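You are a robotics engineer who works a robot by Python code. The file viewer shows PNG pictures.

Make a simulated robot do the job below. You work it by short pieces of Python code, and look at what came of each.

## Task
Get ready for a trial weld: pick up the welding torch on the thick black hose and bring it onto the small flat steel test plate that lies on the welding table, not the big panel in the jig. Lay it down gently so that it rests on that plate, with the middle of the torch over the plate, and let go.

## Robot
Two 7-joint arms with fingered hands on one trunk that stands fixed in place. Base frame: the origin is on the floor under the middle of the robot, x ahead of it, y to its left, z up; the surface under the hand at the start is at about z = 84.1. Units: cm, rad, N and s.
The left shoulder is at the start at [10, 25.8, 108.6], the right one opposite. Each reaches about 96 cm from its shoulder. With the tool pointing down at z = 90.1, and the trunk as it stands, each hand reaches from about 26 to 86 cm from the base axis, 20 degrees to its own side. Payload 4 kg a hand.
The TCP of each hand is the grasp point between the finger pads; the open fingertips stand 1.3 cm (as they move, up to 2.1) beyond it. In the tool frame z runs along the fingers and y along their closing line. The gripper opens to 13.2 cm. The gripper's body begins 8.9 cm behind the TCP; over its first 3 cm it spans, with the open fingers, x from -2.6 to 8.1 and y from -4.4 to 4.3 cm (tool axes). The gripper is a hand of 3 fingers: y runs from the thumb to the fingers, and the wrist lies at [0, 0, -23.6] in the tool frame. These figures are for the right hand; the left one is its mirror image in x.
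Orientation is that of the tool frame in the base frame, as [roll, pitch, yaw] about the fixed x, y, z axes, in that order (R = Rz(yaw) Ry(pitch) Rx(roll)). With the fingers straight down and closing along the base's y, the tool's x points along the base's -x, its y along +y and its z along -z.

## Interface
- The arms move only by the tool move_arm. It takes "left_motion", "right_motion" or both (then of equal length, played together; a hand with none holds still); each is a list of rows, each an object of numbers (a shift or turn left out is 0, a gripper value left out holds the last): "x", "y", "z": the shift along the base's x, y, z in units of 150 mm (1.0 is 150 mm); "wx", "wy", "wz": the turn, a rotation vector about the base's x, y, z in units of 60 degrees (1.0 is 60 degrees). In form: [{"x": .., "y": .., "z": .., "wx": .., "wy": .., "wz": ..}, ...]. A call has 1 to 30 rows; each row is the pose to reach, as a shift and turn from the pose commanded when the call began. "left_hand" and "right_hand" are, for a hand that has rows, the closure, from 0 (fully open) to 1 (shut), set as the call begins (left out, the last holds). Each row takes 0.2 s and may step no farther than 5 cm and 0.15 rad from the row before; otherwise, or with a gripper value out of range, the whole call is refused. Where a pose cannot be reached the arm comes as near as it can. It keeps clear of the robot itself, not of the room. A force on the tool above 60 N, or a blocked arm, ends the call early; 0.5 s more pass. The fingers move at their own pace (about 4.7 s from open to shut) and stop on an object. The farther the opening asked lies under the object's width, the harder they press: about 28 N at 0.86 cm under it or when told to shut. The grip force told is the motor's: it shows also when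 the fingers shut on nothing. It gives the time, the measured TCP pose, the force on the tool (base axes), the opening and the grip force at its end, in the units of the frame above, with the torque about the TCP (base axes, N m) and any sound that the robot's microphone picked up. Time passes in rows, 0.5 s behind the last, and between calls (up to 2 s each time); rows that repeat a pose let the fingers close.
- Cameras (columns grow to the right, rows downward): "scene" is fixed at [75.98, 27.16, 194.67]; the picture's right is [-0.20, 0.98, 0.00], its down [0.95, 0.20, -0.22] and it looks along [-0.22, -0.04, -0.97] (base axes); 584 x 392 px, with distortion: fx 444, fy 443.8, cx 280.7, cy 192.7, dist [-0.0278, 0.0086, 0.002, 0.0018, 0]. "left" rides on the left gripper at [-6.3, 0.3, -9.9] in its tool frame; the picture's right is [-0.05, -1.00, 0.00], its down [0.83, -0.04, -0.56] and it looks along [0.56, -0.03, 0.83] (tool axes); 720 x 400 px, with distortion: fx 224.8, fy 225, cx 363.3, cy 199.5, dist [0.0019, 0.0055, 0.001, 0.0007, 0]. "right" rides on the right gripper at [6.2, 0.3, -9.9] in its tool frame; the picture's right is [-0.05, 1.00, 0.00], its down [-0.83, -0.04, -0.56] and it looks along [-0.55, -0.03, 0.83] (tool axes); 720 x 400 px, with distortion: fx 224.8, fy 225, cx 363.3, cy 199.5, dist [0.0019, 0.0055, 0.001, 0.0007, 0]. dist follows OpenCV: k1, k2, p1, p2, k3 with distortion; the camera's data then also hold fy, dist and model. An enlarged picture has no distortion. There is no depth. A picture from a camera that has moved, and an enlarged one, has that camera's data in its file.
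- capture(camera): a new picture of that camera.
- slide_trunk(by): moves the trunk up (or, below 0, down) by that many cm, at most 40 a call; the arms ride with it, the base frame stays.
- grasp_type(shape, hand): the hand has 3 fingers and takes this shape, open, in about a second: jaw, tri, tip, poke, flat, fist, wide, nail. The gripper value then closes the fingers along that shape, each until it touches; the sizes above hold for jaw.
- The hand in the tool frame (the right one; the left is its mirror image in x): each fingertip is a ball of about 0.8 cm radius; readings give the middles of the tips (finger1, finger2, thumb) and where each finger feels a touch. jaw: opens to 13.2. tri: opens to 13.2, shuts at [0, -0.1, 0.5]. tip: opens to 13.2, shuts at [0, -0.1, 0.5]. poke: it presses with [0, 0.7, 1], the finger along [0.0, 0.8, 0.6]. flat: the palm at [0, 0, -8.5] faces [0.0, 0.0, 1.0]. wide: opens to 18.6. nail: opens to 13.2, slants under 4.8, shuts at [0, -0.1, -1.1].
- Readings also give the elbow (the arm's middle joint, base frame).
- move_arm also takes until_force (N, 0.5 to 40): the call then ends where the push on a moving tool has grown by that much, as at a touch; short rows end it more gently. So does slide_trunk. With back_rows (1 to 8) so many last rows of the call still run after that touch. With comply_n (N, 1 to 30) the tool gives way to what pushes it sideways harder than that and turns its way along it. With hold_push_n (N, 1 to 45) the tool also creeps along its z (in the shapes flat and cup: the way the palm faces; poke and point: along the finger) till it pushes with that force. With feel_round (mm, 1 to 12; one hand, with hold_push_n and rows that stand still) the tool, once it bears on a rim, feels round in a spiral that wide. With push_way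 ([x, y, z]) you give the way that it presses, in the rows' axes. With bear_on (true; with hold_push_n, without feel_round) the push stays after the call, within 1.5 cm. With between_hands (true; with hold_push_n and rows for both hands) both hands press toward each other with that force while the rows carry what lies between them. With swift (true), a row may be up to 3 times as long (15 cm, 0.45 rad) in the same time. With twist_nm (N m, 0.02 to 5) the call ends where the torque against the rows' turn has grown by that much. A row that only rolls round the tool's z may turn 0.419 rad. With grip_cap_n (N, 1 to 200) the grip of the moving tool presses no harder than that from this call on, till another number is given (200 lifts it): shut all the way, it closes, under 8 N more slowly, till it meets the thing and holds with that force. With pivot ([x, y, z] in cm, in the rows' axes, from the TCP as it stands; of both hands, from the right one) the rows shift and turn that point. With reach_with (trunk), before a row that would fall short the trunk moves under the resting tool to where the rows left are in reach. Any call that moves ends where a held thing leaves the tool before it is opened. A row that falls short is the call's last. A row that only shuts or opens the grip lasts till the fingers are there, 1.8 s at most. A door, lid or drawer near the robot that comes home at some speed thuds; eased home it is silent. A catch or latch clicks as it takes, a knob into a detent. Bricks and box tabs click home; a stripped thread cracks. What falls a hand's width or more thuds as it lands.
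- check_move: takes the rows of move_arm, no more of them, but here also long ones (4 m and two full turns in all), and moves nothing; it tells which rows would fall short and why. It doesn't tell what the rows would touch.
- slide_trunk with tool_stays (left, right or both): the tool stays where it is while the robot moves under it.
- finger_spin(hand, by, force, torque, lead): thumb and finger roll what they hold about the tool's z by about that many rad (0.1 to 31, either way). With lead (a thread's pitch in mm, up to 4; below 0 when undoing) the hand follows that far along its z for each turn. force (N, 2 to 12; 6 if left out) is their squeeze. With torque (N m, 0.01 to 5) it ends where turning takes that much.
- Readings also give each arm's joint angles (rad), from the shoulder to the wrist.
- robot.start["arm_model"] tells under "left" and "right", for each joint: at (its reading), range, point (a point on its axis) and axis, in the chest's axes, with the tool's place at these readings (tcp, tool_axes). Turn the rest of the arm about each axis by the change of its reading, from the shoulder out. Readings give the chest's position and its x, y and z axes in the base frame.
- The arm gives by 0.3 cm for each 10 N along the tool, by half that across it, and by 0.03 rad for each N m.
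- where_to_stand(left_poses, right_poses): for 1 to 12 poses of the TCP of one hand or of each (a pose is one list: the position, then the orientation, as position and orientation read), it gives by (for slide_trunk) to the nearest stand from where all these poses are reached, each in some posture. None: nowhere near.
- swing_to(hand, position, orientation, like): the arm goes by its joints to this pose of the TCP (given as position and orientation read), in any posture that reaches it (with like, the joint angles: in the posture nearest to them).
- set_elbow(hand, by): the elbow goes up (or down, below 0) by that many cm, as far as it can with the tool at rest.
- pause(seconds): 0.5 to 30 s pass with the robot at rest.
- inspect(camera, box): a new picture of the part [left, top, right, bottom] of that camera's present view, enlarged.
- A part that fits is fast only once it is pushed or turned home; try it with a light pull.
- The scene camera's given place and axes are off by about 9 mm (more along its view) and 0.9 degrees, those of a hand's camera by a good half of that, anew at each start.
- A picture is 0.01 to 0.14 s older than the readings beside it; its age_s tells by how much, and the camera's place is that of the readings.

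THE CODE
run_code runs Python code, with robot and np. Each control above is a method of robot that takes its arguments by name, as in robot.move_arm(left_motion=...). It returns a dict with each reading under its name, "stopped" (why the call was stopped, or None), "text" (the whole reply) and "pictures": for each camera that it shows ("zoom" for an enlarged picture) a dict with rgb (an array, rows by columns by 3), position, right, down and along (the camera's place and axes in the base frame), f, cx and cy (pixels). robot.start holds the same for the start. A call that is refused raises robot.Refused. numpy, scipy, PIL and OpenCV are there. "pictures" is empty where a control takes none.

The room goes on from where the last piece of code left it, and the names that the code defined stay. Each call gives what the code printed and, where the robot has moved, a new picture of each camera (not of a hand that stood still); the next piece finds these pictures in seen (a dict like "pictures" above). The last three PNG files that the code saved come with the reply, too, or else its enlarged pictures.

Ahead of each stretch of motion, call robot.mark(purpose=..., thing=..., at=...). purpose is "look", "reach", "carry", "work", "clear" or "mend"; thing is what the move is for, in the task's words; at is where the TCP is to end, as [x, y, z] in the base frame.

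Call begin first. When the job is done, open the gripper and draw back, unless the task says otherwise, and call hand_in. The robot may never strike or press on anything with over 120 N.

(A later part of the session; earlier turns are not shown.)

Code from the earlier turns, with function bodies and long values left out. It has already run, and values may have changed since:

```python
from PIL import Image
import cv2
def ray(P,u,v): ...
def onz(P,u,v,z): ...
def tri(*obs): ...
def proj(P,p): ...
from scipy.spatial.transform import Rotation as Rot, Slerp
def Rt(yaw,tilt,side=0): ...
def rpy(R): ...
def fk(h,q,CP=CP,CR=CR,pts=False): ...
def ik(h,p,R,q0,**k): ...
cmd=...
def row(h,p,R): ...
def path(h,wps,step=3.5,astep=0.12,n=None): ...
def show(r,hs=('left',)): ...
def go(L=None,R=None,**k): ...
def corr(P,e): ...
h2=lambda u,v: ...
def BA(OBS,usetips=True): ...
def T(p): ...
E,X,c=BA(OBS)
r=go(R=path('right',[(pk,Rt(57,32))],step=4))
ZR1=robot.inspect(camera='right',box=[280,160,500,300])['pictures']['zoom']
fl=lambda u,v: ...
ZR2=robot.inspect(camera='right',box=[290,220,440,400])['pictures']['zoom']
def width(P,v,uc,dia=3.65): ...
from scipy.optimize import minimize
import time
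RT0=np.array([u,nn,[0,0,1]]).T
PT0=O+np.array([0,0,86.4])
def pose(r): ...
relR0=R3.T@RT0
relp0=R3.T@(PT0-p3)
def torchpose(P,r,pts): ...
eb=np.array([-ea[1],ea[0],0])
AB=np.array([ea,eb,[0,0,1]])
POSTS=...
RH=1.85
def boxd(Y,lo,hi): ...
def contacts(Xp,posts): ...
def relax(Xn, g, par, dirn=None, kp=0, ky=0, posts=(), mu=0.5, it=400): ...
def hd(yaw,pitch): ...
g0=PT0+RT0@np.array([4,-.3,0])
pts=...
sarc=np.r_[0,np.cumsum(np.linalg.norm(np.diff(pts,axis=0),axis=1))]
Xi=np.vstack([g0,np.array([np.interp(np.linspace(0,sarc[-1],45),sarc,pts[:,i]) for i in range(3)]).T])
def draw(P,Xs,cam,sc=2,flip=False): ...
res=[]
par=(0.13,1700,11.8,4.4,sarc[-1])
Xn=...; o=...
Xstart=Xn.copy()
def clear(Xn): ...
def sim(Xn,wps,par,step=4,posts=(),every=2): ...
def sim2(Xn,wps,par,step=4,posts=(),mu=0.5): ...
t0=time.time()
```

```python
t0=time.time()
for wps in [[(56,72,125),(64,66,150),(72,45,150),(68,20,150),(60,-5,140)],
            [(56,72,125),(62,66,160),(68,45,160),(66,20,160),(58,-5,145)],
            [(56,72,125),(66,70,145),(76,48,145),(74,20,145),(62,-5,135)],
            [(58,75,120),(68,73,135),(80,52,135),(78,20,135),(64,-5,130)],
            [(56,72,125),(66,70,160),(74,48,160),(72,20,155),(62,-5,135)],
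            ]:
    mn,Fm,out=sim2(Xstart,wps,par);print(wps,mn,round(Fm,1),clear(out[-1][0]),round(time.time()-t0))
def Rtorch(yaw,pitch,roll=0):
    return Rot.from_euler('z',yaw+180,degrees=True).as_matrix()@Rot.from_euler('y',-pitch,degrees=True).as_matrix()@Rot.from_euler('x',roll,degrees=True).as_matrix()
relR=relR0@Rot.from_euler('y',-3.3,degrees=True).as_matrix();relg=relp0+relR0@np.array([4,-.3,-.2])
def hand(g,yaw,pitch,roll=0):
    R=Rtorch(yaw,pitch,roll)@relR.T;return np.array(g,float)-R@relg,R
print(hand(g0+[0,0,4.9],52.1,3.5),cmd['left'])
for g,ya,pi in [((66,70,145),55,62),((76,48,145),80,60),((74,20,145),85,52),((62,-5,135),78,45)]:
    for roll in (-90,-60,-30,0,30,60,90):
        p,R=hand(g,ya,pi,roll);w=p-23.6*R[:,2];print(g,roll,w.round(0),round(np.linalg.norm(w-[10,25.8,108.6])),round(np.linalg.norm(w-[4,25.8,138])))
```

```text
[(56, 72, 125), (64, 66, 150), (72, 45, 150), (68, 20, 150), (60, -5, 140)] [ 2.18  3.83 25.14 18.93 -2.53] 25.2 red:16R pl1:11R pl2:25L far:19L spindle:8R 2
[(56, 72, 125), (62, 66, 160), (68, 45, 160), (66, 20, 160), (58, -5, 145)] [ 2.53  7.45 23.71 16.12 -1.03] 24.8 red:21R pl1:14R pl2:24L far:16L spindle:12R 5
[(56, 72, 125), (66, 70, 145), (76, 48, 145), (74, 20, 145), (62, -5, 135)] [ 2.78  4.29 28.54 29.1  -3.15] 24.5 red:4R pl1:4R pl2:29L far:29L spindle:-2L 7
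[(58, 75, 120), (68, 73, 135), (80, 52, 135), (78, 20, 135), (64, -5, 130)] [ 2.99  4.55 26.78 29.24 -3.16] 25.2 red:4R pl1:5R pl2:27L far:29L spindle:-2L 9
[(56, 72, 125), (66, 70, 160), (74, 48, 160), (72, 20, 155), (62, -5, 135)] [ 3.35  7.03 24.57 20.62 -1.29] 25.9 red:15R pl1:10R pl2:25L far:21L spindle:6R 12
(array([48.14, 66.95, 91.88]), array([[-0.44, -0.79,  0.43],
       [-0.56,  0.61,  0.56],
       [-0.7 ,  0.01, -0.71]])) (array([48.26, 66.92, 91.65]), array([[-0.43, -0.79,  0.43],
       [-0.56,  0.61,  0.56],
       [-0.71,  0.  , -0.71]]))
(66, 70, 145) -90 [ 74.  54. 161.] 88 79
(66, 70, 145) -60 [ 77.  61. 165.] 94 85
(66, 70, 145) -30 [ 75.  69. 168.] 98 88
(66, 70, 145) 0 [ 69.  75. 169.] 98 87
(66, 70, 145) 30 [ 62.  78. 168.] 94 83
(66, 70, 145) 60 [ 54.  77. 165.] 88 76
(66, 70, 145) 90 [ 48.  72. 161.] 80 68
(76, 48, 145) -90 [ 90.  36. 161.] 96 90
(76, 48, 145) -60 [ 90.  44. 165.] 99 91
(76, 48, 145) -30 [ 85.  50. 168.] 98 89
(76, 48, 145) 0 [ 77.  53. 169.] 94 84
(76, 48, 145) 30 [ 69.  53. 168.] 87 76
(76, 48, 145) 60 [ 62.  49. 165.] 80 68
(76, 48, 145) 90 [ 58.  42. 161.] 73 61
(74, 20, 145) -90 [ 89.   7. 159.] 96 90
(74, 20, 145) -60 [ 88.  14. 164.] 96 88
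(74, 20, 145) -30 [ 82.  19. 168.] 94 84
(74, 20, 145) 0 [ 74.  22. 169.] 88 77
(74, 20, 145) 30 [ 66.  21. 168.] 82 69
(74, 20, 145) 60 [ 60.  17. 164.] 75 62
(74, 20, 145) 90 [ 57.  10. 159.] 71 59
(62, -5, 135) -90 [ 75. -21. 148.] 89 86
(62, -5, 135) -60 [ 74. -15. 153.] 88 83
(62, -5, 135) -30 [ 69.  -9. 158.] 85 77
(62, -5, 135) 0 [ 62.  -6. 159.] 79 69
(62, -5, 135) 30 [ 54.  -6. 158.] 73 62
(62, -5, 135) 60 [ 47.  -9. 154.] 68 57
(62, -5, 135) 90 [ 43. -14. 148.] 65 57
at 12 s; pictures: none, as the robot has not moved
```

```python
PP=np.array(list(POSTS.values()))
def postc(Xd):
    d=Xd[:,None,:]-PP[None];d[:,:,2]=np.maximum(d[:,:,2]+1.2,0);l=np.linalg.norm(d,axis=2);return l-1.3-RH,d/l[:,:,None]
def relax(Xn,g,par,dirn=None,kp=0,ky=0,posts=(),mu=0.5,it=400,tp=0.):
    w,EI,Wt,dc,L=par;N=len(Xn);l0=np.r_[8.5,np.full(N-2,L/(N-2))];ls=l0[-1];ks=30.;kc=3.
    Sm=np.vstack([np.eye(N)[:-1]*(1-f)+np.eye(N)[1:]*f for f in (0,.2,.4,.6,.8)])
    Xp=Xn.copy();Xc=Xn.copy();Xc[0]=g;Xc[1]+=g-Xn[0]
    fn=sum(kc*np.maximum(RH-d,0) for d,n in contacts(Xp,()))
    if posts: fn=fn+Sm.T@(4*np.maximum(-postc(Sm@Xp)[0],0).sum(1))
    wt=np.full(N,w*ls);wt[0]=Wt*(1+dc/8.5);wt[1]=w*ls/2-Wt*dc/8.5
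    def EG(Xc,full=False):
        e=np.diff(Xc,axis=0);l=np.linalg.norm(e,axis=1);t=e/l[:,None];En=.5*ks*((l-l0)**2).sum()+wt@Xc[:,2]
        dt=np.diff(t,axis=0);kb=np.full(N-2,EI/ls);kb[0]*=2;En+=.5*(kb*(dt**2).sum(1)).sum();gt=np.zeros_like(t);gt[1:]+=kb[:,None]*dt;gt[:-1]-=kb[:,None]*dt
        tq=(0,0)
        if tp: En-=100*tp*np.arcsin(t[0,2]);gt[0,2]-=100*tp/np.sqrt(1-t[0,2]**2)
        if dirn is not None:
            sd=np.array([-dirn[1],dirn[0],0]);sd/=np.linalg.norm(sd);up=np.cross(dirn,sd);a=t[0]@up;b=t[0]@sd
            En+=.5*kp*a*a+.5*ky*b*b;gt[0]+=kp*a*up+ky*b*sd;tq=(-kp*a/100,ky*b/100)
        ge=(gt-t*(gt*t).sum(1)[:,None])/l[:,None]+ks*(l-l0)[:,None]*t;Gd=np.zeros_like(Xc);Gd[1:]+=ge;Gd[:-1]-=ge;Gd[:,2]+=wt
        for d,n in contacts(Xc,()):
            pz=np.maximum(RH-d,0);En+=.5*kc*(pz**2).sum();Gd-=kc*pz[:,None]*n
        if posts:
            d,n=postc(Sm@Xc);pz=np.maximum(-d,0);En+=2*(pz**2).sum();Gd-=Sm.T@(4*pz[:,:,None]*n).sum(1)
        D=Xc-Xp;s=np.sqrt((D**2).sum(1)+.05);En+=mu*fn@s;Gd+=(mu*fn/s)[:,None]*D
        return (En,Gd,tq) if full else (En,Gd)
    def f(x):
        Xc[1:-2]=x.reshape(-1,3);En,Gd=EG(Xc);return En,Gd[1:-2].ravel()
    s=minimize(f,Xc[1:-2].ravel(),jac=True,method='L-BFGS-B',options=dict(maxiter=it,ftol=1e-13,gtol=2e-3,maxcor=20));Xc[1:-2]=s.x.reshape(-1,3)
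    En,Gd,tq=EG(Xc,True);t=Xc[1]-Xc[0]
    return Xc,-Gd[0],np.array(tq),np.degrees(np.arctan2(-t[2],np.hypot(*t[:2]))),np.degrees(np.arctan2(t[1],t[0]))
def sim3(Xn,wps,par,step=2,mu=.6,every=5,tp=0.1,pr=True):
    out=[];j=0
    for wp in wps:
        a=Xn[0].copy();wp=np.array(wp,float);n=int(np.ceil(np.linalg.norm(wp-a)/step))
        for i in range(1,n+1):
            g=a+(wp-a)*i/n;Xn,F,tq,pi,ya=relax(Xn,g,par,posts=True,mu=mu,tp=tp,it=600);j+=1
            Xd=np.vstack([Xn[:-1]+(Xn[1:]-Xn[:-1])*f for f in (0,.2,.4,.6,.8)]);d=postc(Xd)[0];fc=4*np.maximum(-d,0).sum(0)
            out.append((Xn,F,pi,ya,fc))
            if pr and (j%every==0 or i==n): print(g.round(0),F.round(1),f'pitch {pi:.0f} yaw {ya:.0f}',clear(Xn),fc.round(1),'z@red',Xd[d[:,0].argmin(),2].round(0))
    print('maxF',round(max(np.linalg.norm(o[1]) for o in out),1),'contact',np.max([o[4] for o in out],0),clear(Xn))
    return out
oA=sim3(Xstart,[(54,70,122),(58,58,142),(62,30,148),(54,0,148),(50,-15,140)],par)
oB=sim3(Xstart,[(45,64,115),(38,50,145),(36,20,152),(40,-10,148),(48,-15,140)],par)
```

```text
[ 50.  68. 101.] [ -0.3   0.  -15.6] pitch 20 yaw 60 red:7L pl1:16L pl2:63L far:45L spindle:15L [0. 0. 0. 0. 0.] z@red 93.0
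[ 52.  69. 110.] [  0.9   2.  -17.1] pitch 30 yaw 61 red:6L pl1:17L pl2:63L far:45L spindle:15L [0. 0. 0. 0. 0.] z@red 99.0
[ 54.  70. 120.] [  1.7   2.8 -18.5] pitch 38 yaw 58 red:4L pl1:21L pl2:65L far:45L spindle:15L [0. 0. 0. 0. 0.] z@red 107.0
[ 54.  70. 122.] [  1.7   2.9 -18.7] pitch 40 yaw 58 red:4L pl1:23L pl2:65L far:45L spindle:15L [0. 0. 0. 0. 0.] z@red 108.0
[ 55.  66. 129.] [  2.    3.2 -19.6] pitch 44 yaw 57 red:0L pl1:23L pl2:63L far:45L spindle:12L [0. 0. 0. 0. 0.] z@red 108.0
[ 57.  61. 137.] [  1.5   3.8 -20.5] pitch 49 yaw 67 red:-0L pl1:23L pl2:62L far:40L spindle:12L [1.1 0.  0.  0.  0. ] z@red 109.0
[ 58.  58. 142.] [  1.6   4.1 -20.9] pitch 49 yaw 67 red:-0U pl1:24L pl2:61L far:38L spindle:12L [1.6 0.  0.  0.  0. ] z@red 109.0
[ 59.  54. 143.] [  2.1   4.  -21.5] pitch 51 yaw 63 red:-0R pl1:20L pl2:57L far:36L spindle:8U [0.6 0.  0.  0.  0. ] z@red 108.0
[ 60.  45. 145.] [  1.8   5.3 -22.5] pitch 49 yaw 71 red:1R pl1:16U pl2:52L far:33L spindle:5U [0. 0. 0. 0. 0.] z@red 104.0
[ 61.  36. 147.] [  1.9   7.  -23.8] pitch 47 yaw 75 red:2R pl1:13U pl2:47L far:32L spindle:3U [0. 0. 0. 0. 0.] z@red 101.0
[ 62.  30. 148.] [  1.7   7.3 -23.9] pitch 46 yaw 77 red:3R pl1:11U pl2:44L far:32L spindle:1U [0. 0. 0. 0. 0.] z@red 99.0
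[ 61.  26. 148.] [  1.2   5.5 -22. ] pitch 47 yaw 77 red:3R pl1:8U pl2:42L far:30L spindle:-0U [0.  0.  0.  0.  0.5] z@red 99.0
[ 58.  17. 148.] [  1.9   7.3 -22.8] pitch 42 yaw 75 red:5R pl1:7U pl2:39L far:29L spindle:-0U [0.  0.  0.  0.  1.3] z@red 99.0
[ 56.   8. 148.] [  1.8   4.2 -21.2] pitch 49 yaw 66 red:17R pl1:10R pl2:30L far:17L spindle:9R [0. 0. 0. 0. 0.] z@red 96.0
[ 54.   0. 148.] [  2.4   4.6 -21.7] pitch 48 yaw 62 red:24R pl1:15R pl2:25L far:12L spindle:15R [0. 0. 0. 0. 0.] z@red 95.0
[ 54.  -2. 147.] [  2.5   4.6 -21.6] pitch 47 yaw 61 red:25R pl1:16R pl2:24L far:11L spindle:17R [0. 0. 0. 0. 0.] z@red 95.0
[ 51. -10. 143.] [  3.1   5.2 -21.5] pitch 43 yaw 59 red:30R pl1:20R pl2:20L far:9L spindle:21R [0. 0. 0. 0. 0.] z@red 95.0
[ 50. -15. 140.] [  3.5   5.7 -21.5] pitch 40 yaw 58 red:33R pl1:22R pl2:17L far:8L spindle:24R [0. 0. 0. 0. 0.] z@red 95.0
maxF 26.2 contact [1.58 0.   0.   0.   1.49] red:33R pl1:22R pl2:17L far:8L spindle:24R
[ 47.  66. 100.] [  2.1   3.4 -16.8] pitch 17 yaw 56 red:7L pl1:17L pl2:64L far:45L spindle:16L [0. 0. 0. 0. 0.] z@red 92.0
[ 46.  65. 110.] [  2.7   3.7 -18. ] pitch 26 yaw 54 red:6L pl1:18L pl2:65L far:45L spindle:15L [0. 0. 0. 0. 0.] z@red 96.0
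[ 45.  64. 115.] [  2.7   3.5 -18.5] pitch 32 yaw 53 red:6L pl1:19L pl2:65L far:44L spindle:15L [0. 0. 0. 0. 0.] z@red 97.0
[ 44.  62. 119.] [  2.6   3.4 -18.8] pitch 35 yaw 52 red:5L pl1:19L pl2:65L far:42L spindle:14L [0. 0. 0. 0. 0.] z@red 97.0
[ 42.  58. 127.] [  2.5   3.2 -19.7] pitch 43 yaw 52 red:4L pl1:19L pl2:65L far:37L spindle:13L [0. 0. 0. 0. 0.] z@red 96.0
[ 40.  54. 136.] [  2.8   3.4 -20.9] pitch 48 yaw 50 red:2L pl1:17L pl2:63L far:32L spindle:11L [0. 0. 0. 0. 0.] z@red 96.0
[ 38.  50. 145.] [  4.3   5.  -23.5] pitch 49 yaw 50 red:0L pl1:17L pl2:62L far:31L spindle:9L [0. 0. 0. 0. 0.] z@red 99.0
[ 37.  41. 147.] [  5.    7.4 -25. ] pitch 45 yaw 56 red:-0L pl1:15L pl2:60L far:30L spindle:9L [1.1 0.  0.  0.  0. ] z@red 99.0
[ 37.  31. 149.] [  4.5   8.4 -24.9] pitch 43 yaw 61 red:-0L pl1:13L pl2:58L far:29L spindle:9L [2.9 0.  0.  0.  0. ] z@red 99.0
[ 36.  22. 152.] [  3.2   7.6 -24.4] pitch 45 yaw 67 red:-1L pl1:10L pl2:55L far:25L spindle:8L [5.3 0.  0.  0.  0. ] z@red 96.0
[ 36.  20. 152.] [  3.4   8.1 -24.7] pitch 45 yaw 68 red:-1L pl1:9L pl2:55L far:25L spindle:8L [5.9 0.  0.  0.  0. ] z@red 96.0
[ 37.  12. 151.] [  3.3   9.3 -24.8] pitch 42 yaw 71 red:-1L pl1:8L pl2:53L far:26L spindle:8L [6.9 0.  0.  0.  0. ] z@red 97.0
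[ 38.   3. 150.] [  3.4  11.3 -25.1] pitch 38 yaw 73 red:-1L pl1:6L pl2:50L far:27L spindle:8L [8.8 0.  0.  0.  0. ] z@red 99.0
[ 40.  -6. 148.] [  3.6  13.9 -25.5] pitch 34 yaw 76 red:-1L pl1:5L pl2:47L far:29L spindle:8L [11.1  0.   0.   0.   0. ] z@red 101.0
[ 40. -10. 148.] [  3.5  14.5 -25.4] pitch 32 yaw 76 red:-1L pl1:4L pl2:46L far:30L spindle:9L [12.  0.  0.  0.  0.] z@red 102.0
[ 43. -12. 145.] [  2.6  13.5 -24.2] pitch 31 yaw 79 red:-1L pl1:3L pl2:44L far:31L spindle:9L [12.2  0.   0.   0.   0. ] z@red 103.0
[ 48. -15. 140.] [  1.8  13.2 -23.2] pitch 29 yaw 82 red:-1L pl1:1L pl2:41L far:31L spindle:9L [13.  0.  0.  0.  0.] z@red 103.0
maxF 30.4 contact [13.04  0.    0.    0.    0.  ] red:-1L pl1:1L pl2:41L far:31L spindle:9L
at 12 s; pictures: none, as the robot has not moved
```

```python
oC=sim3(Xstart,[(55,72,120),(62,69,134),(66,55,144),(68,35,149),(61,10,149),(56,0,146)],par)
XC=oC[-1][0]
for wps in ([(50,8,115),(50,10,90),(60,0,88),(70,-10,87.2)],[(60,-8,120),(68,-10,95),(70,-10,87.2)],[(55,-20,120),(62,-25,100),(81,-10,87.2)],[(42,20,120),(40,25,92),(55,3,88),(70,-10,87.2)]):
    print(wps);o=sim3(XC,wps,par,every=8);print(o[-1][0][1:22:2].round(0).tolist())
```

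```text
[ 51.  69. 101.] [ -1.   -1.1 -15.2] pitch 21 yaw 61 red:7L pl1:17L pl2:64L far:45L spindle:16L [0. 0. 0. 0. 0.] z@red 93.0
[ 53.  70. 110.] [  0.1   0.8 -16.4] pitch 33 yaw 62 red:6L pl1:18L pl2:64L far:45L spindle:15L [0. 0. 0. 0. 0.] z@red 99.0
[ 55.  72. 120.] [  1.    2.1 -17.9] pitch 40 yaw 61 red:5L pl1:23U pl2:65L far:45L spindle:16L [0. 0. 0. 0. 0.] z@red 108.0
[ 59.  70. 129.] [  1.5   2.8 -19.3] pitch 46 yaw 61 red:2L pl1:26U pl2:64L far:46L spindle:15L [0. 0. 0. 0. 0.] z@red 111.0
[ 62.  69. 134.] [  1.5   2.9 -19.9] pitch 50 yaw 61 red:3U pl1:28L pl2:64L far:46L spindle:14L [0. 0. 0. 0. 0.] z@red 112.0
[ 63.  66. 136.] [  1.5   3.  -20.2] pitch 51 yaw 62 red:2U pl1:26L pl2:62L far:45L spindle:13U [0. 0. 0. 0. 0.] z@red 111.0
[ 65.  58. 142.] [  1.3   3.4 -20.9] pitch 53 yaw 69 red:2R pl1:23L pl2:57L far:40L spindle:9U [0. 0. 0. 0. 0.] z@red 109.0
[ 66.  55. 144.] [  1.2   3.9 -21.5] pitch 53 yaw 72 red:3R pl1:22L pl2:55L far:38L spindle:9U [0. 0. 0. 0. 0.] z@red 109.0
[ 67.  50. 145.] [  1.3   4.8 -22.1] pitch 51 yaw 75 red:3R pl1:21L pl2:53L far:35L spindle:7U [0. 0. 0. 0. 0.] z@red 108.0
[ 67.  40. 148.] [  1.3   6.3 -23.3] pitch 49 yaw 78 red:4R pl1:18U pl2:48L far:33L spindle:5U [0. 0. 0. 0. 0.] z@red 105.0
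[ 68.  35. 149.] [  1.2   7.5 -24.4] pitch 48 yaw 81 red:4R pl1:15U pl2:45L far:32L spindle:3U [0. 0. 0. 0. 0.] z@red 102.0
[ 67.  31. 149.] [  1.2   7.2 -23.9] pitch 47 yaw 80 red:4R pl1:13R pl2:43L far:32L spindle:2U [0. 0. 0. 0. 0.] z@red 100.0
[ 64.  22. 149.] [  1.2   6.3 -22.5] pitch 46 yaw 79 red:5R pl1:9U pl2:39L far:30L spindle:-0U [0.  0.  0.  0.  0.3] z@red 99.0
[ 62.  12. 149.] [  1.1   3.6 -20.8] pitch 52 yaw 72 red:15R pl1:9R pl2:30L far:21L spindle:6R [0. 0. 0. 0. 0.] z@red 96.0
[ 61.  10. 149.] [  1.3   4.  -21.1] pitch 51 yaw 71 red:16R pl1:10R pl2:29L far:20L spindle:7R [0. 0. 0. 0. 0.] z@red 96.0
[ 58.   3. 147.] [  1.9   4.3 -21.2] pitch 48 yaw 66 red:21R pl1:13R pl2:26L far:15L spindle:12R [0. 0. 0. 0. 0.] z@red 96.0
[ 56.   0. 146.] [  2.2   4.5 -21.3] pitch 47 yaw 64 red:23R pl1:15R pl2:24L far:13L spindle:15R [0. 0. 0. 0. 0.] z@red 95.0
maxF 26.6 contact [0.   0.   0.   0.   0.63] red:23R pl1:15R pl2:24L far:13L spindle:15R
[(50, 8, 115), (50, 10, 90), (60, 0, 88), (70, -10, 87.2)]
[ 53.   4. 131.] [ -0.6  -0.9 -15.7] pitch 56 yaw 64 red:24R pl1:13R pl2:26L far:12L spindle:15R [0. 0. 0. 0. 0.] z@red 95.0
[ 50.   8. 117.] [ -2.6  -3.9 -13. ] pitch 59 yaw 65 red:25R pl1:13R pl2:28L far:11L spindle:16R [0. 0. 0. 0. 0.] z@red 96.0
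[ 50.   8. 115.] [ -2.9  -4.1 -12.9] pitch 59 yaw 66 red:25R pl1:12R pl2:28L far:11L spindle:16R [0. 0. 0. 0. 0.] z@red 96.0
[ 50.   9. 102.] [ -4.3  -7.8 -11.6] pitch 44 yaw 92 red:26R pl1:11R pl2:30L far:11L spindle:17R [0. 0. 0. 0. 0.] z@red 96.0
[50. 10. 90.] [ -4.   -8.7 -14.8] pitch 10 yaw 103 red:27R pl1:8R pl2:30L far:11L spindle:18R [0. 0. 0. 0. 0.] z@red 96.0
[52.  8. 90.] [ -3.3  -7.5 -15.3] pitch 8 yaw 105 red:27R pl1:8R pl2:31L far:11L spindle:18R [0. 0. 0. 0. 0.] z@red 96.0
[60.  0. 88.] [ -1.7  -5.6 -15.8] pitch -2 yaw 105 red:26R pl1:9R pl2:32L far:10L spindle:17R [0. 0. 0. 0. 0.] z@red 96.0
[62. -2. 88.] [ -1.3  -4.4 -15.7] pitch -4 yaw 103 red:25R pl1:9R pl2:32L far:10L spindle:16R [0. 0. 0. 0. 0.] z@red 96.0
[ 70. -10.  87.] [ -0.8   3.1 -15. ] pitch -8 yaw 96 red:24R pl1:11R pl2:25L far:9L spindle:15R [0. 0. 0. 0. 0.] z@red 96.0
maxF 21.0 contact [0. 0. 0. 0. 0.] red:24R pl1:11R pl2:25L far:9L spindle:15R
[[69.0, -2.0, 88.0], [68.0, 9.0, 89.0], [68.0, 19.0, 90.0], [69.0, 29.0, 91.0], [71.0, 38.0, 92.0], [75.0, 47.0, 94.0], [82.0, 55.0, 95.0], [89.0, 62.0, 96.0], [97.0, 69.0, 95.0], [104.0, 75.0, 95.0], [112.0, 82.0, 95.0]]
[(60, -8, 120), (68, -10, 95), (70, -10, 87.2)]
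[ 58.  -5. 131.] [  0.3   1.1 -17.4] pitch 45 yaw 70 red:24R pl1:16R pl2:23L far:12L spindle:16R [0. 0. 0. 0. 0.] z@red 95.0
[ 60.  -8. 120.] [ -0.7  -1.4 -15.2] pitch 39 yaw 78 red:25R pl1:15R pl2:23L far:12L spindle:16R [0. 0. 0. 0. 0.] z@red 95.0
[ 61.  -8. 116.] [ -0.9  -2.4 -14.7] pitch 37 yaw 82 red:25R pl1:15R pl2:24L far:12L spindle:16R [0. 0. 0. 0. 0.] z@red 95.0
[ 66.  -9. 102.] [ -1.   -3.6 -14.8] pitch 17 yaw 94 red:25R pl1:14R pl2:25L far:11L spindle:16R [0. 0. 0. 0. 0.] z@red 95.0
[ 68. -10.  95.] [ -0.9  -3.6 -15.2] pitch 4 yaw 98 red:25R pl1:14R pl2:25L far:11L spindle:16R [0. 0. 0. 0. 0.] z@red 96.0
[ 70. -10.  89.] [ -0.8  -3.1 -15.6] pitch -6 yaw 99 red:25R pl1:14R pl2:25L far:11L spindle:16R [0. 0. 0. 0. 0.] z@red 96.0
[ 70. -10.  87.] [ -0.7  -2.9 -15.6] pitch -8 yaw 99 red:25R pl1:14R pl2:25L far:11L spindle:16R [0. 0. 0. 0. 0.] z@red 96.0
maxF 21.2 contact [0. 0. 0. 0. 0.] red:25R pl1:14R pl2:25L far:11L spindle:16R
[[69.0, -2.0, 88.0], [68.0, 8.0, 89.0], [68.0, 18.0, 90.0], [69.0, 27.0, 91.0], [72.0, 36.0, 93.0], [77.0, 45.0, 95.0], [83.0, 53.0, 95.0], [89.0, 60.0, 96.0], [96.0, 68.0, 95.0], [102.0, 75.0, 95.0], [109.0, 83.0, 96.0]]
[(55, -20, 120), (62, -25, 100), (81, -10, 87.2)]
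[ 56.  -9. 134.] [  2.1   4.6 -19.8] pitch 38 yaw 66 red:25R pl1:17R pl2:21L far:11L spindle:17R [0. 0. 0. 0. 0.] z@red 95.0
[ 55. -19. 122.] [  2.5   5.9 -18.9] pitch 26 yaw 67 red:28R pl1:19R pl2:19L far:10L spindle:19R [0. 0. 0. 0. 0.] z@red 95.0
[ 55. -20. 120.] [  2.5   6.1 -18.8] pitch 25 yaw 67 red:28R pl1:19R pl2:19L far:10L spindle:19R [0. 0. 0. 0. 0.] z@red 95.0
[ 59. -23. 107.] [  0.7   2.5 -16.4] pitch 16 yaw 73 red:29R pl1:20R pl2:18L far:9L spindle:20R [0. 0. 0. 0. 0.] z@red 95.0
[ 62. -25. 100.] [  0.5   2.6 -15.9] pitch 8 yaw 76 red:29R pl1:20R pl2:18L far:9L spindle:20R [0. 0. 0. 0. 0.] z@red 95.0
[ 67. -21.  96.] [ -0.7  -2.  -15.4] pitch 10 yaw 86 red:30R pl1:20R pl2:18L far:9L spindle:21R [0. 0. 0. 0. 0.] z@red 95.0
[ 78. -12.  89.] [ -0.   -5.2 -15.5] pitch 6 yaw 124 red:31R pl1:19R pl2:22L far:8L spindle:22R [0. 0. 0. 0. 0.] z@red 96.0
[ 81. -10.  87.] [  0.3  -5.3 -15.7] pitch 1 yaw 132 red:31R pl1:18R pl2:23L far:8L spindle:22R [0. 0. 0. 0. 0.] z@red 96.0
maxF 21.6 contact [0. 0. 0. 0. 0.] red:31R pl1:18R pl2:23L far:8L spindle:22R
[[75.0, -4.0, 87.0], [70.0, 4.0, 86.0], [67.0, 13.0, 86.0], [68.0, 23.0, 87.0], [72.0, 31.0, 90.0], [78.0, 38.0, 93.0], [84.0, 45.0, 95.0], [91.0, 53.0, 96.0], [97.0, 61.0, 95.0], [103.0, 69.0, 95.0], [110.0, 76.0, 96.0]]
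[(42, 20, 120), (40, 25, 92), (55, 3, 88), (70, -10, 87.2)]
[ 50.   9. 134.] [ -0.6  -0.7 -15.9] pitch 60 yaw 55 red:24R pl1:12R pl2:28L far:12L spindle:15R [0. 0. 0. 0. 0.] z@red 95.0
[ 44.  18. 123.] [ -3.   -2.5 -13. ] pitch 65 yaw 11 red:24R pl1:12R pl2:28L far:11L spindle:16R [0. 0. 0. 0. 0.] z@red 95.0
[ 42.  20. 120.] [ -3.5  -2.5 -12.8] pitch 61 yaw -1 red:25R pl1:12R pl2:28L far:11L spindle:16R [0. 0. 0. 0. 0.] z@red 96.0
[ 41.  22. 109.] [ -5.3  -2.9 -12.4] pitch 50 yaw -17 red:25R pl1:13R pl2:26L far:11L spindle:16R [0. 0. 0. 0. 0.] z@red 96.0
[40. 25. 94.] [ -7.5  -2.7 -14.3] pitch 19 yaw -27 red:24R pl1:14R pl2:23L far:11L spindle:15R [0. 0. 0. 0. 0.] z@red 96.0
[40. 25. 92.] [ -7.6  -2.6 -14.7] pitch 14 yaw -27 red:24R pl1:14R pl2:23L far:11L spindle:15R [0. 0. 0. 0. 0.] z@red 96.0
[48. 14. 90.] [ -7.7  -5.1 -15. ] pitch 10 yaw -10 red:24R pl1:15R pl2:18L far:11L spindle:15R [0. 0. 0. 0. 0.] z@red 96.0
[55.  3. 88.] [ -5.9  -7.5 -16.4] pitch -12 yaw 22 red:23R pl1:16R pl2:16L far:12L spindle:14R [0. 0. 0. 0. 0.] z@red 96.0
[56.  2. 88.] [ -4.5  -7.  -16.6] pitch -23 yaw 42 red:24R pl1:17R pl2:18L far:13L spindle:15R [0. 0. 0. 0. 0.] z@red 95.0
[68. -9. 87.] [  0.9   5.2 -14.1] pitch -13 yaw 79 red:25R pl1:18R pl2:18L far:14L spindle:16R [0. 0. 0. 0. 0.] z@red 95.0
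[ 70. -10.  87.] [  0.9   6.3 -14. ] pitch -13 yaw 81 red:25R pl1:18R pl2:17L far:14L spindle:16R [0. 0. 0. 0. 0.] z@red 95.0
maxF 20.9 contact [0. 0. 0. 0. 0.] red:25R pl1:18R pl2:17L far:14L spindle:16R
[[71.0, -2.0, 89.0], [73.0, 8.0, 91.0], [75.0, 19.0, 92.0], [77.0, 29.0, 93.0], [80.0, 39.0, 95.0], [83.0, 48.0, 95.0], [88.0, 57.0, 96.0], [93.0, 66.0, 95.0], [99.0, 74.0, 95.0], [105.0, 82.0, 95.0], [112.0, 90.0, 95.0]]
at 12 s; pictures: none, as the robot has not moved
```

```python
WP=[((51,69,104),56,21,18),((55,72,120),59,38,50),((62,69,134),61,48,80),((66,55,144),70,51,85),((68,35,149),78,48,85),((61,10,149),71,48,85),((58,-3,140),68,45,70),((60,-8,120),70,36,40),((60,-5,100),70,15,10)]
Ls=[hand(*w) for w in WP]
print(robot.check_move(left_motion=[row('left',*w) for w in Ls])['text'])
q=np.array(r['left_joint angles'])
TORCH=np.array([(13,0,0),(19,-.3,0),(23,-.3,0),(27,.6,0),(31,2,0),(35.2,3.6,0)])-[4,-.3,0]
def segd(p,a,b): t=np.clip((p-a)@(b-a)/((b-a)@(b-a)),0,1);return np.linalg.norm(p-a-t*(b-a))
for w,(p,R) in zip(WP,Ls):
    q,e=ik('left',p,R,q);P=fk('left',q,pts=True)[2];tp=np.array(w[0])+TORCH@Rtorch(*w[1:]).T
    print(w[0],q,round(e,2),'elbow',P[3].round(0),'tip',tp[-1].round(0),'gap',round(min(min(segd(x,P[3],P[5]),segd(x,P[1],P[3])) for x in tp),1))
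```

```text
every row is in reach
left fingertips at the last pose, as now bent (base frame): [[57.7, -3.4, 100.7], [57.3, -5.4, 99.4], [62.1, -5.9, 100.9]]
(51, 69, 104) [ 1.1   1.93 -0.63  1.58 -1.52  1.29 -0.6 ] 0.0 elbow [  4.  58. 117.] tip [ 38.  43. 116.] gap 16.0
(55, 72, 120) [ 0.46  1.96  0.07  1.   -1.06  1.42 -0.43] 0.0 elbow [ 11.  57. 122.] tip [ 45.  51. 142.] gap 16.0
(62, 69, 134) [ 0.13  2.2   0.25  0.74 -0.73  1.29  0.05] 0.0 elbow [ 16.  53. 128.] tip [ 54.  53. 160.] gap 16.3
(66, 55, 144) [ 0.02  2.46  0.5   0.71 -0.91  1.34  0.58] 0.0 elbow [ 19.  46. 134.] tip [ 61.  39. 171.] gap 16.3
(68, 35, 149) [-0.36  2.57  1.65  0.85 -1.9   1.71  1.07] 2.21 elbow [ 28.  42. 133.] tip [ 65.  17. 175.] gap 18.1
(61, 10, 149) [-0.24  2.57  1.58  1.32 -1.62  1.62  1.48] 9.73 elbow [ 25.  42. 135.] tip [ 55.  -7. 175.] gap 23.8
(58, -3, 140) [-0.28  2.57  1.55  1.54 -1.43  1.48  1.48] 13.29 elbow [ 26.  42. 134.] tip [ 52. -22. 165.] gap 27.1
(60, -8, 120) [-0.58  2.57  1.55  1.71 -1.44  1.45  1.22] 14.99 elbow [ 33.  42. 128.] tip [ 55. -31. 140.] gap 28.6
(60, -5, 100) [-0.98  2.57  1.6   1.83 -1.72  1.69  0.88] 18.09 elbow [ 39.  42. 118.] tip [ 53. -34. 109.] gap 28.2
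at 12 s; pictures: scene
```

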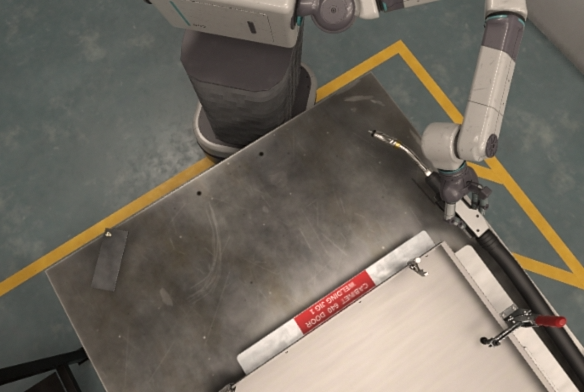

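```python
def snap(rbox=(270,170,520,400)):
    global Lk,Sk,Rk
    Lk=robot.capture(camera='left')['pictures']['left'];Image.fromarray(Lk['rgb']).resize((1440,800),Image.LANCZOS).save('lk.png')
    Sk=robot.capture(camera='scene')['pictures']['scene']
    Rk=robot.inspect(camera='right',box=list(rbox))['pictures']['zoom']
def tq(r,yaw,pitch):
    Rx=Rtorch(yaw,pitch);print('torque roll,pitch(nose up +),yaw',(Rx.T@np.array(r['left_wrist_torque']))*[1,-1,1],'touch',r.get('left_touch'))
robot.mark(purpose='carry',thing='welding torch',at=list(map(float,Ls[0][0])))
r=go(path('left',[Ls[0]],step=1.6,astep=.06)); show(r);tq(r,56,21);snap();r5=r
o5=sim3(Xstart,[WP[0][0]],par,every=99)
draw(Sk,[o5[-1][0]],'s').save('sk.png');draw(Rk,[o5[-1][0]],'r',flip=True).save('rk.png')
```

```text
t 15.0 stopped None
left position=[50.45, 68.9, 104.85] orientation=[-2.838, 0.444, -1.922] contact_force=[-2.1, -2.0, -16.0] wrist_torque=[0.2, 0.23, -0.2] grip_width=3.29 gripper_force=27.5 joint angles=[1.114, 1.951, -0.634, 1.599, -1.508, 1.299, -0.616]
torque roll,pitch(nose up +),yaw [-0.35 -0.04 -0.08] touch [[-1.08, 1.9, 0.48], [1.22, 2.09, 0.49], [-0.01, -1.8, 0.27]]
[ 51.  69. 104.] [ -0.3   0.  -15.7] pitch 25 yaw 61 red:7L pl1:17L pl2:64L far:45L spindle:15L [0. 0. 0. 0. 0.] z@red 95.0
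maxF 15.7 contact [0. 0. 0. 0. 0.] red:7L pl1:17L pl2:64L far:45L spindle:15L
at 15 s; pictures: scene, left, lk.png, sk.png, rk.png
```

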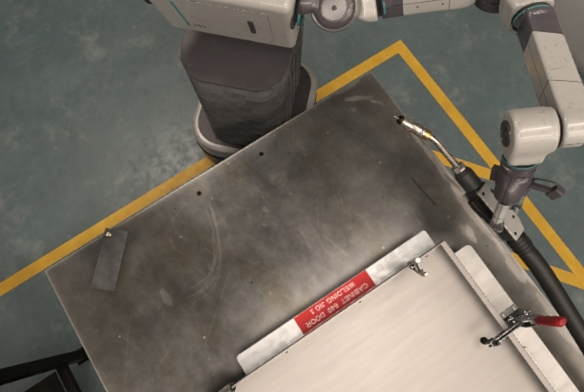

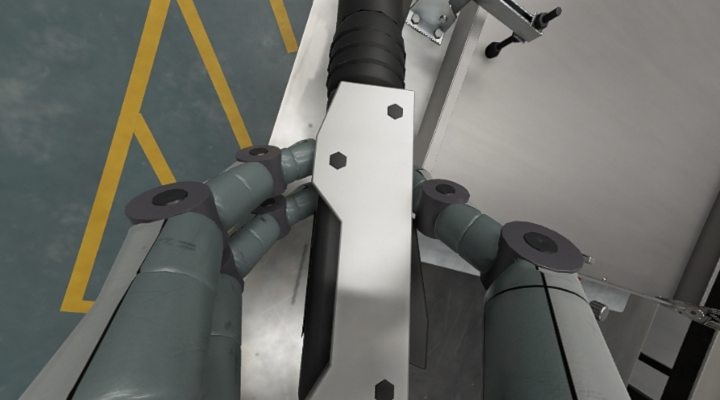

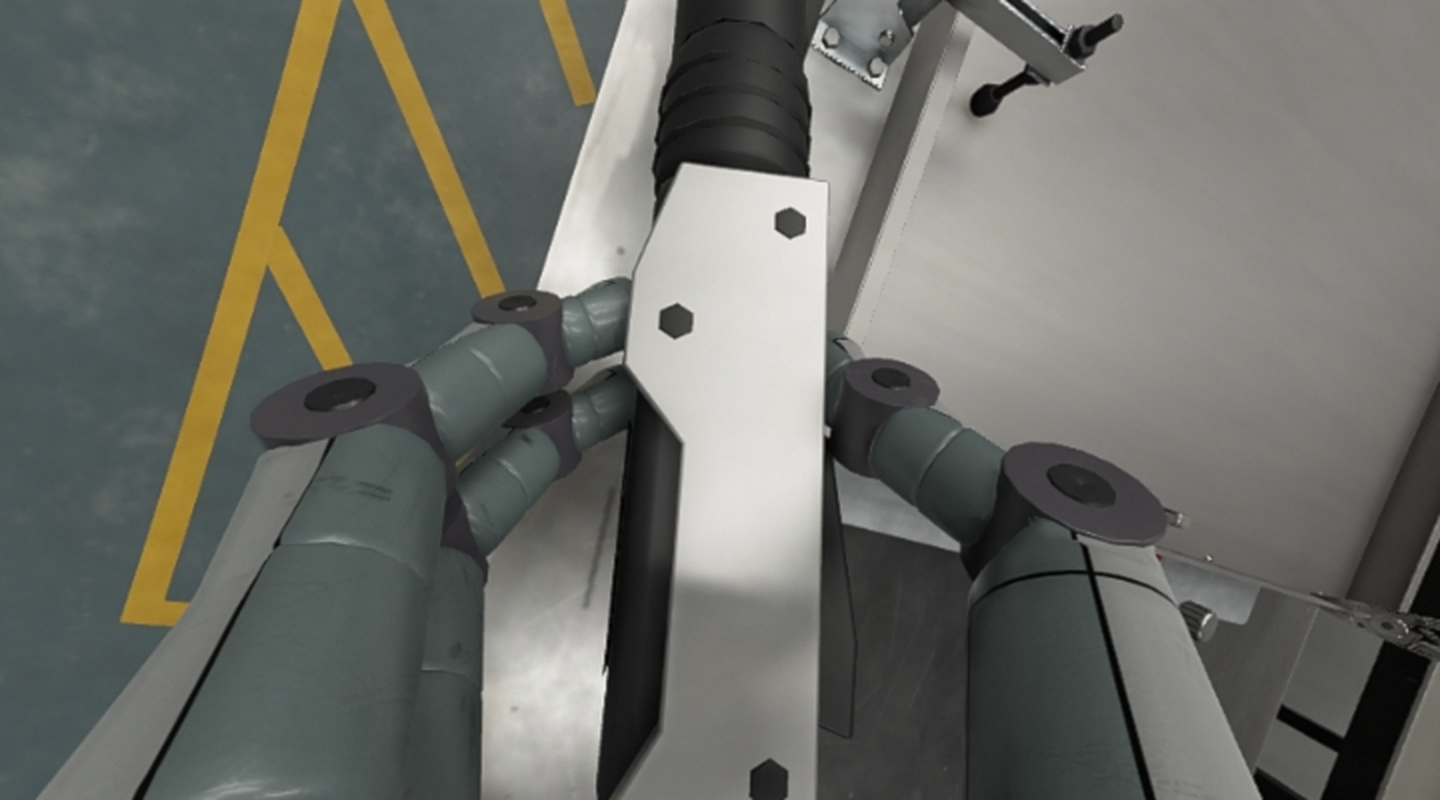

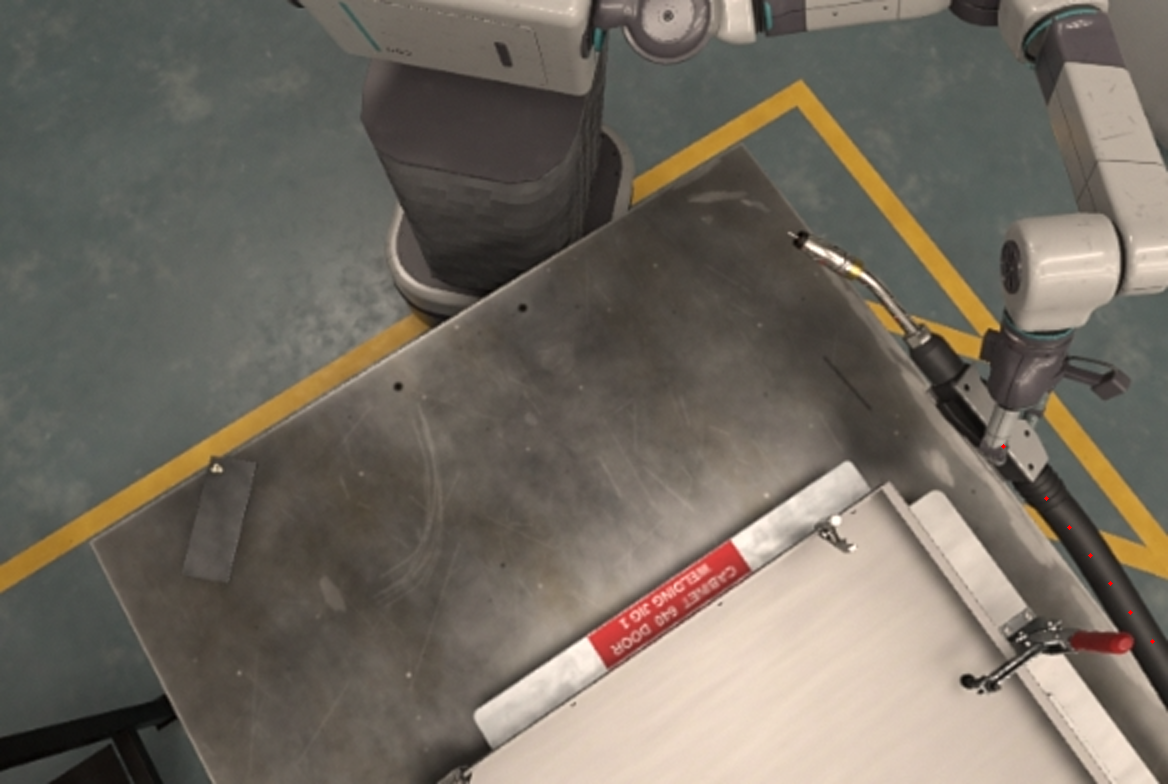

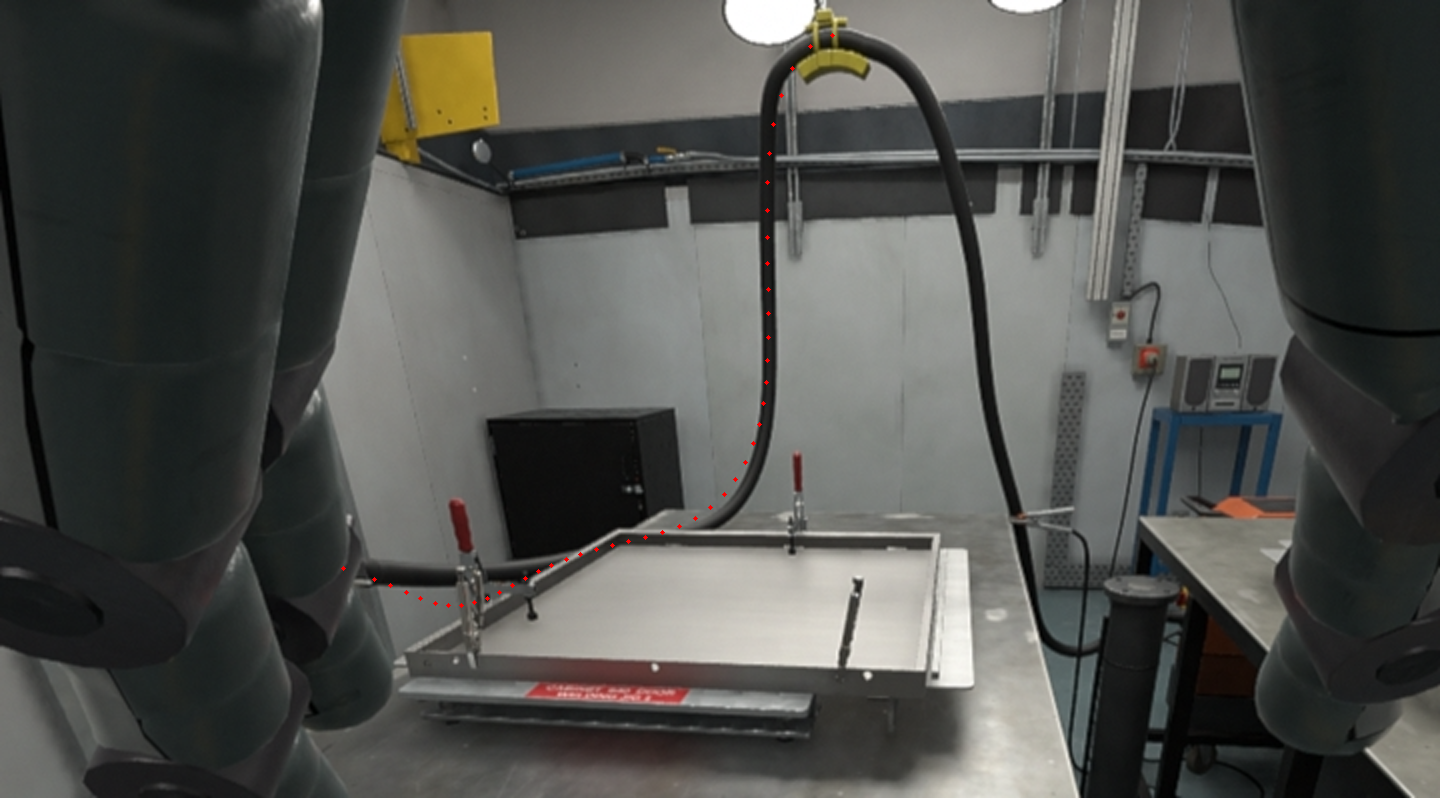

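```python
pT,RT=torchpose(Lk,r,dict(bolt2=(676,320.5),bolt3=(790,222.5),rear1=(828,182),rear2=(681,163),n1=(682,443),n2=(661,727),bolt1=(769,780)))
print(pT,Rot.from_matrix(RT).as_euler('ZYX',degrees=True))
r=robot.pause(seconds=1.0);show(r);print(r['left_mean force']);tq(r,56,21)
ZRa=robot.inspect(camera='right',box=[380,195,520,270])['pictures']['zoom'];draw(ZRa,[],'r',flip=True).save('a.png')
ZSa=robot.inspect(camera='scene',box=[440,200,584,392])['pictures']['zoom'];draw(ZSa,[],'s').save('b.png')
Ia=robot.inspect(camera='right',box=[290,220,440,400])['pictures']['zoom']
g1=ZR2['rgb'].mean(2);g2=Ia['rgb'].mean(2);Image.fromarray(np.dstack([g1,g2,g2]).astype('uint8')[::-1,::-1]).resize((1440,800)).save('c.png')
```

```text
slip [ 0.01  0.05 -0.48] rot [-2.08 -0.21 -1.32] cost 6.7
[ 53.28  71.78 102.87] [-124.64  -17.52   15.25]
t 16.0 stopped None
left position=[50.49, 68.91, 104.9] orientation=[-2.835, 0.443, -1.92] contact_force=[-2.0, -1.8, -15.0] wrist_torque=[0.16, 0.23, -0.2] grip_width=3.29 gripper_force=28.6 joint angles=[1.112, 1.95, -0.63, 1.595, -1.506, 1.3, -0.614]
[-1.82, -1.75, -15.69]
torque roll,pitch(nose up +),yaw [-0.33 -0.   -0.09] touch [[-1.14, 1.9, 0.53], [1.24, 2.15, 0.45], [-0.01, -1.79, 0.28]]
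at 16 s; pictures: scene, a.png, b.png, c.png
```

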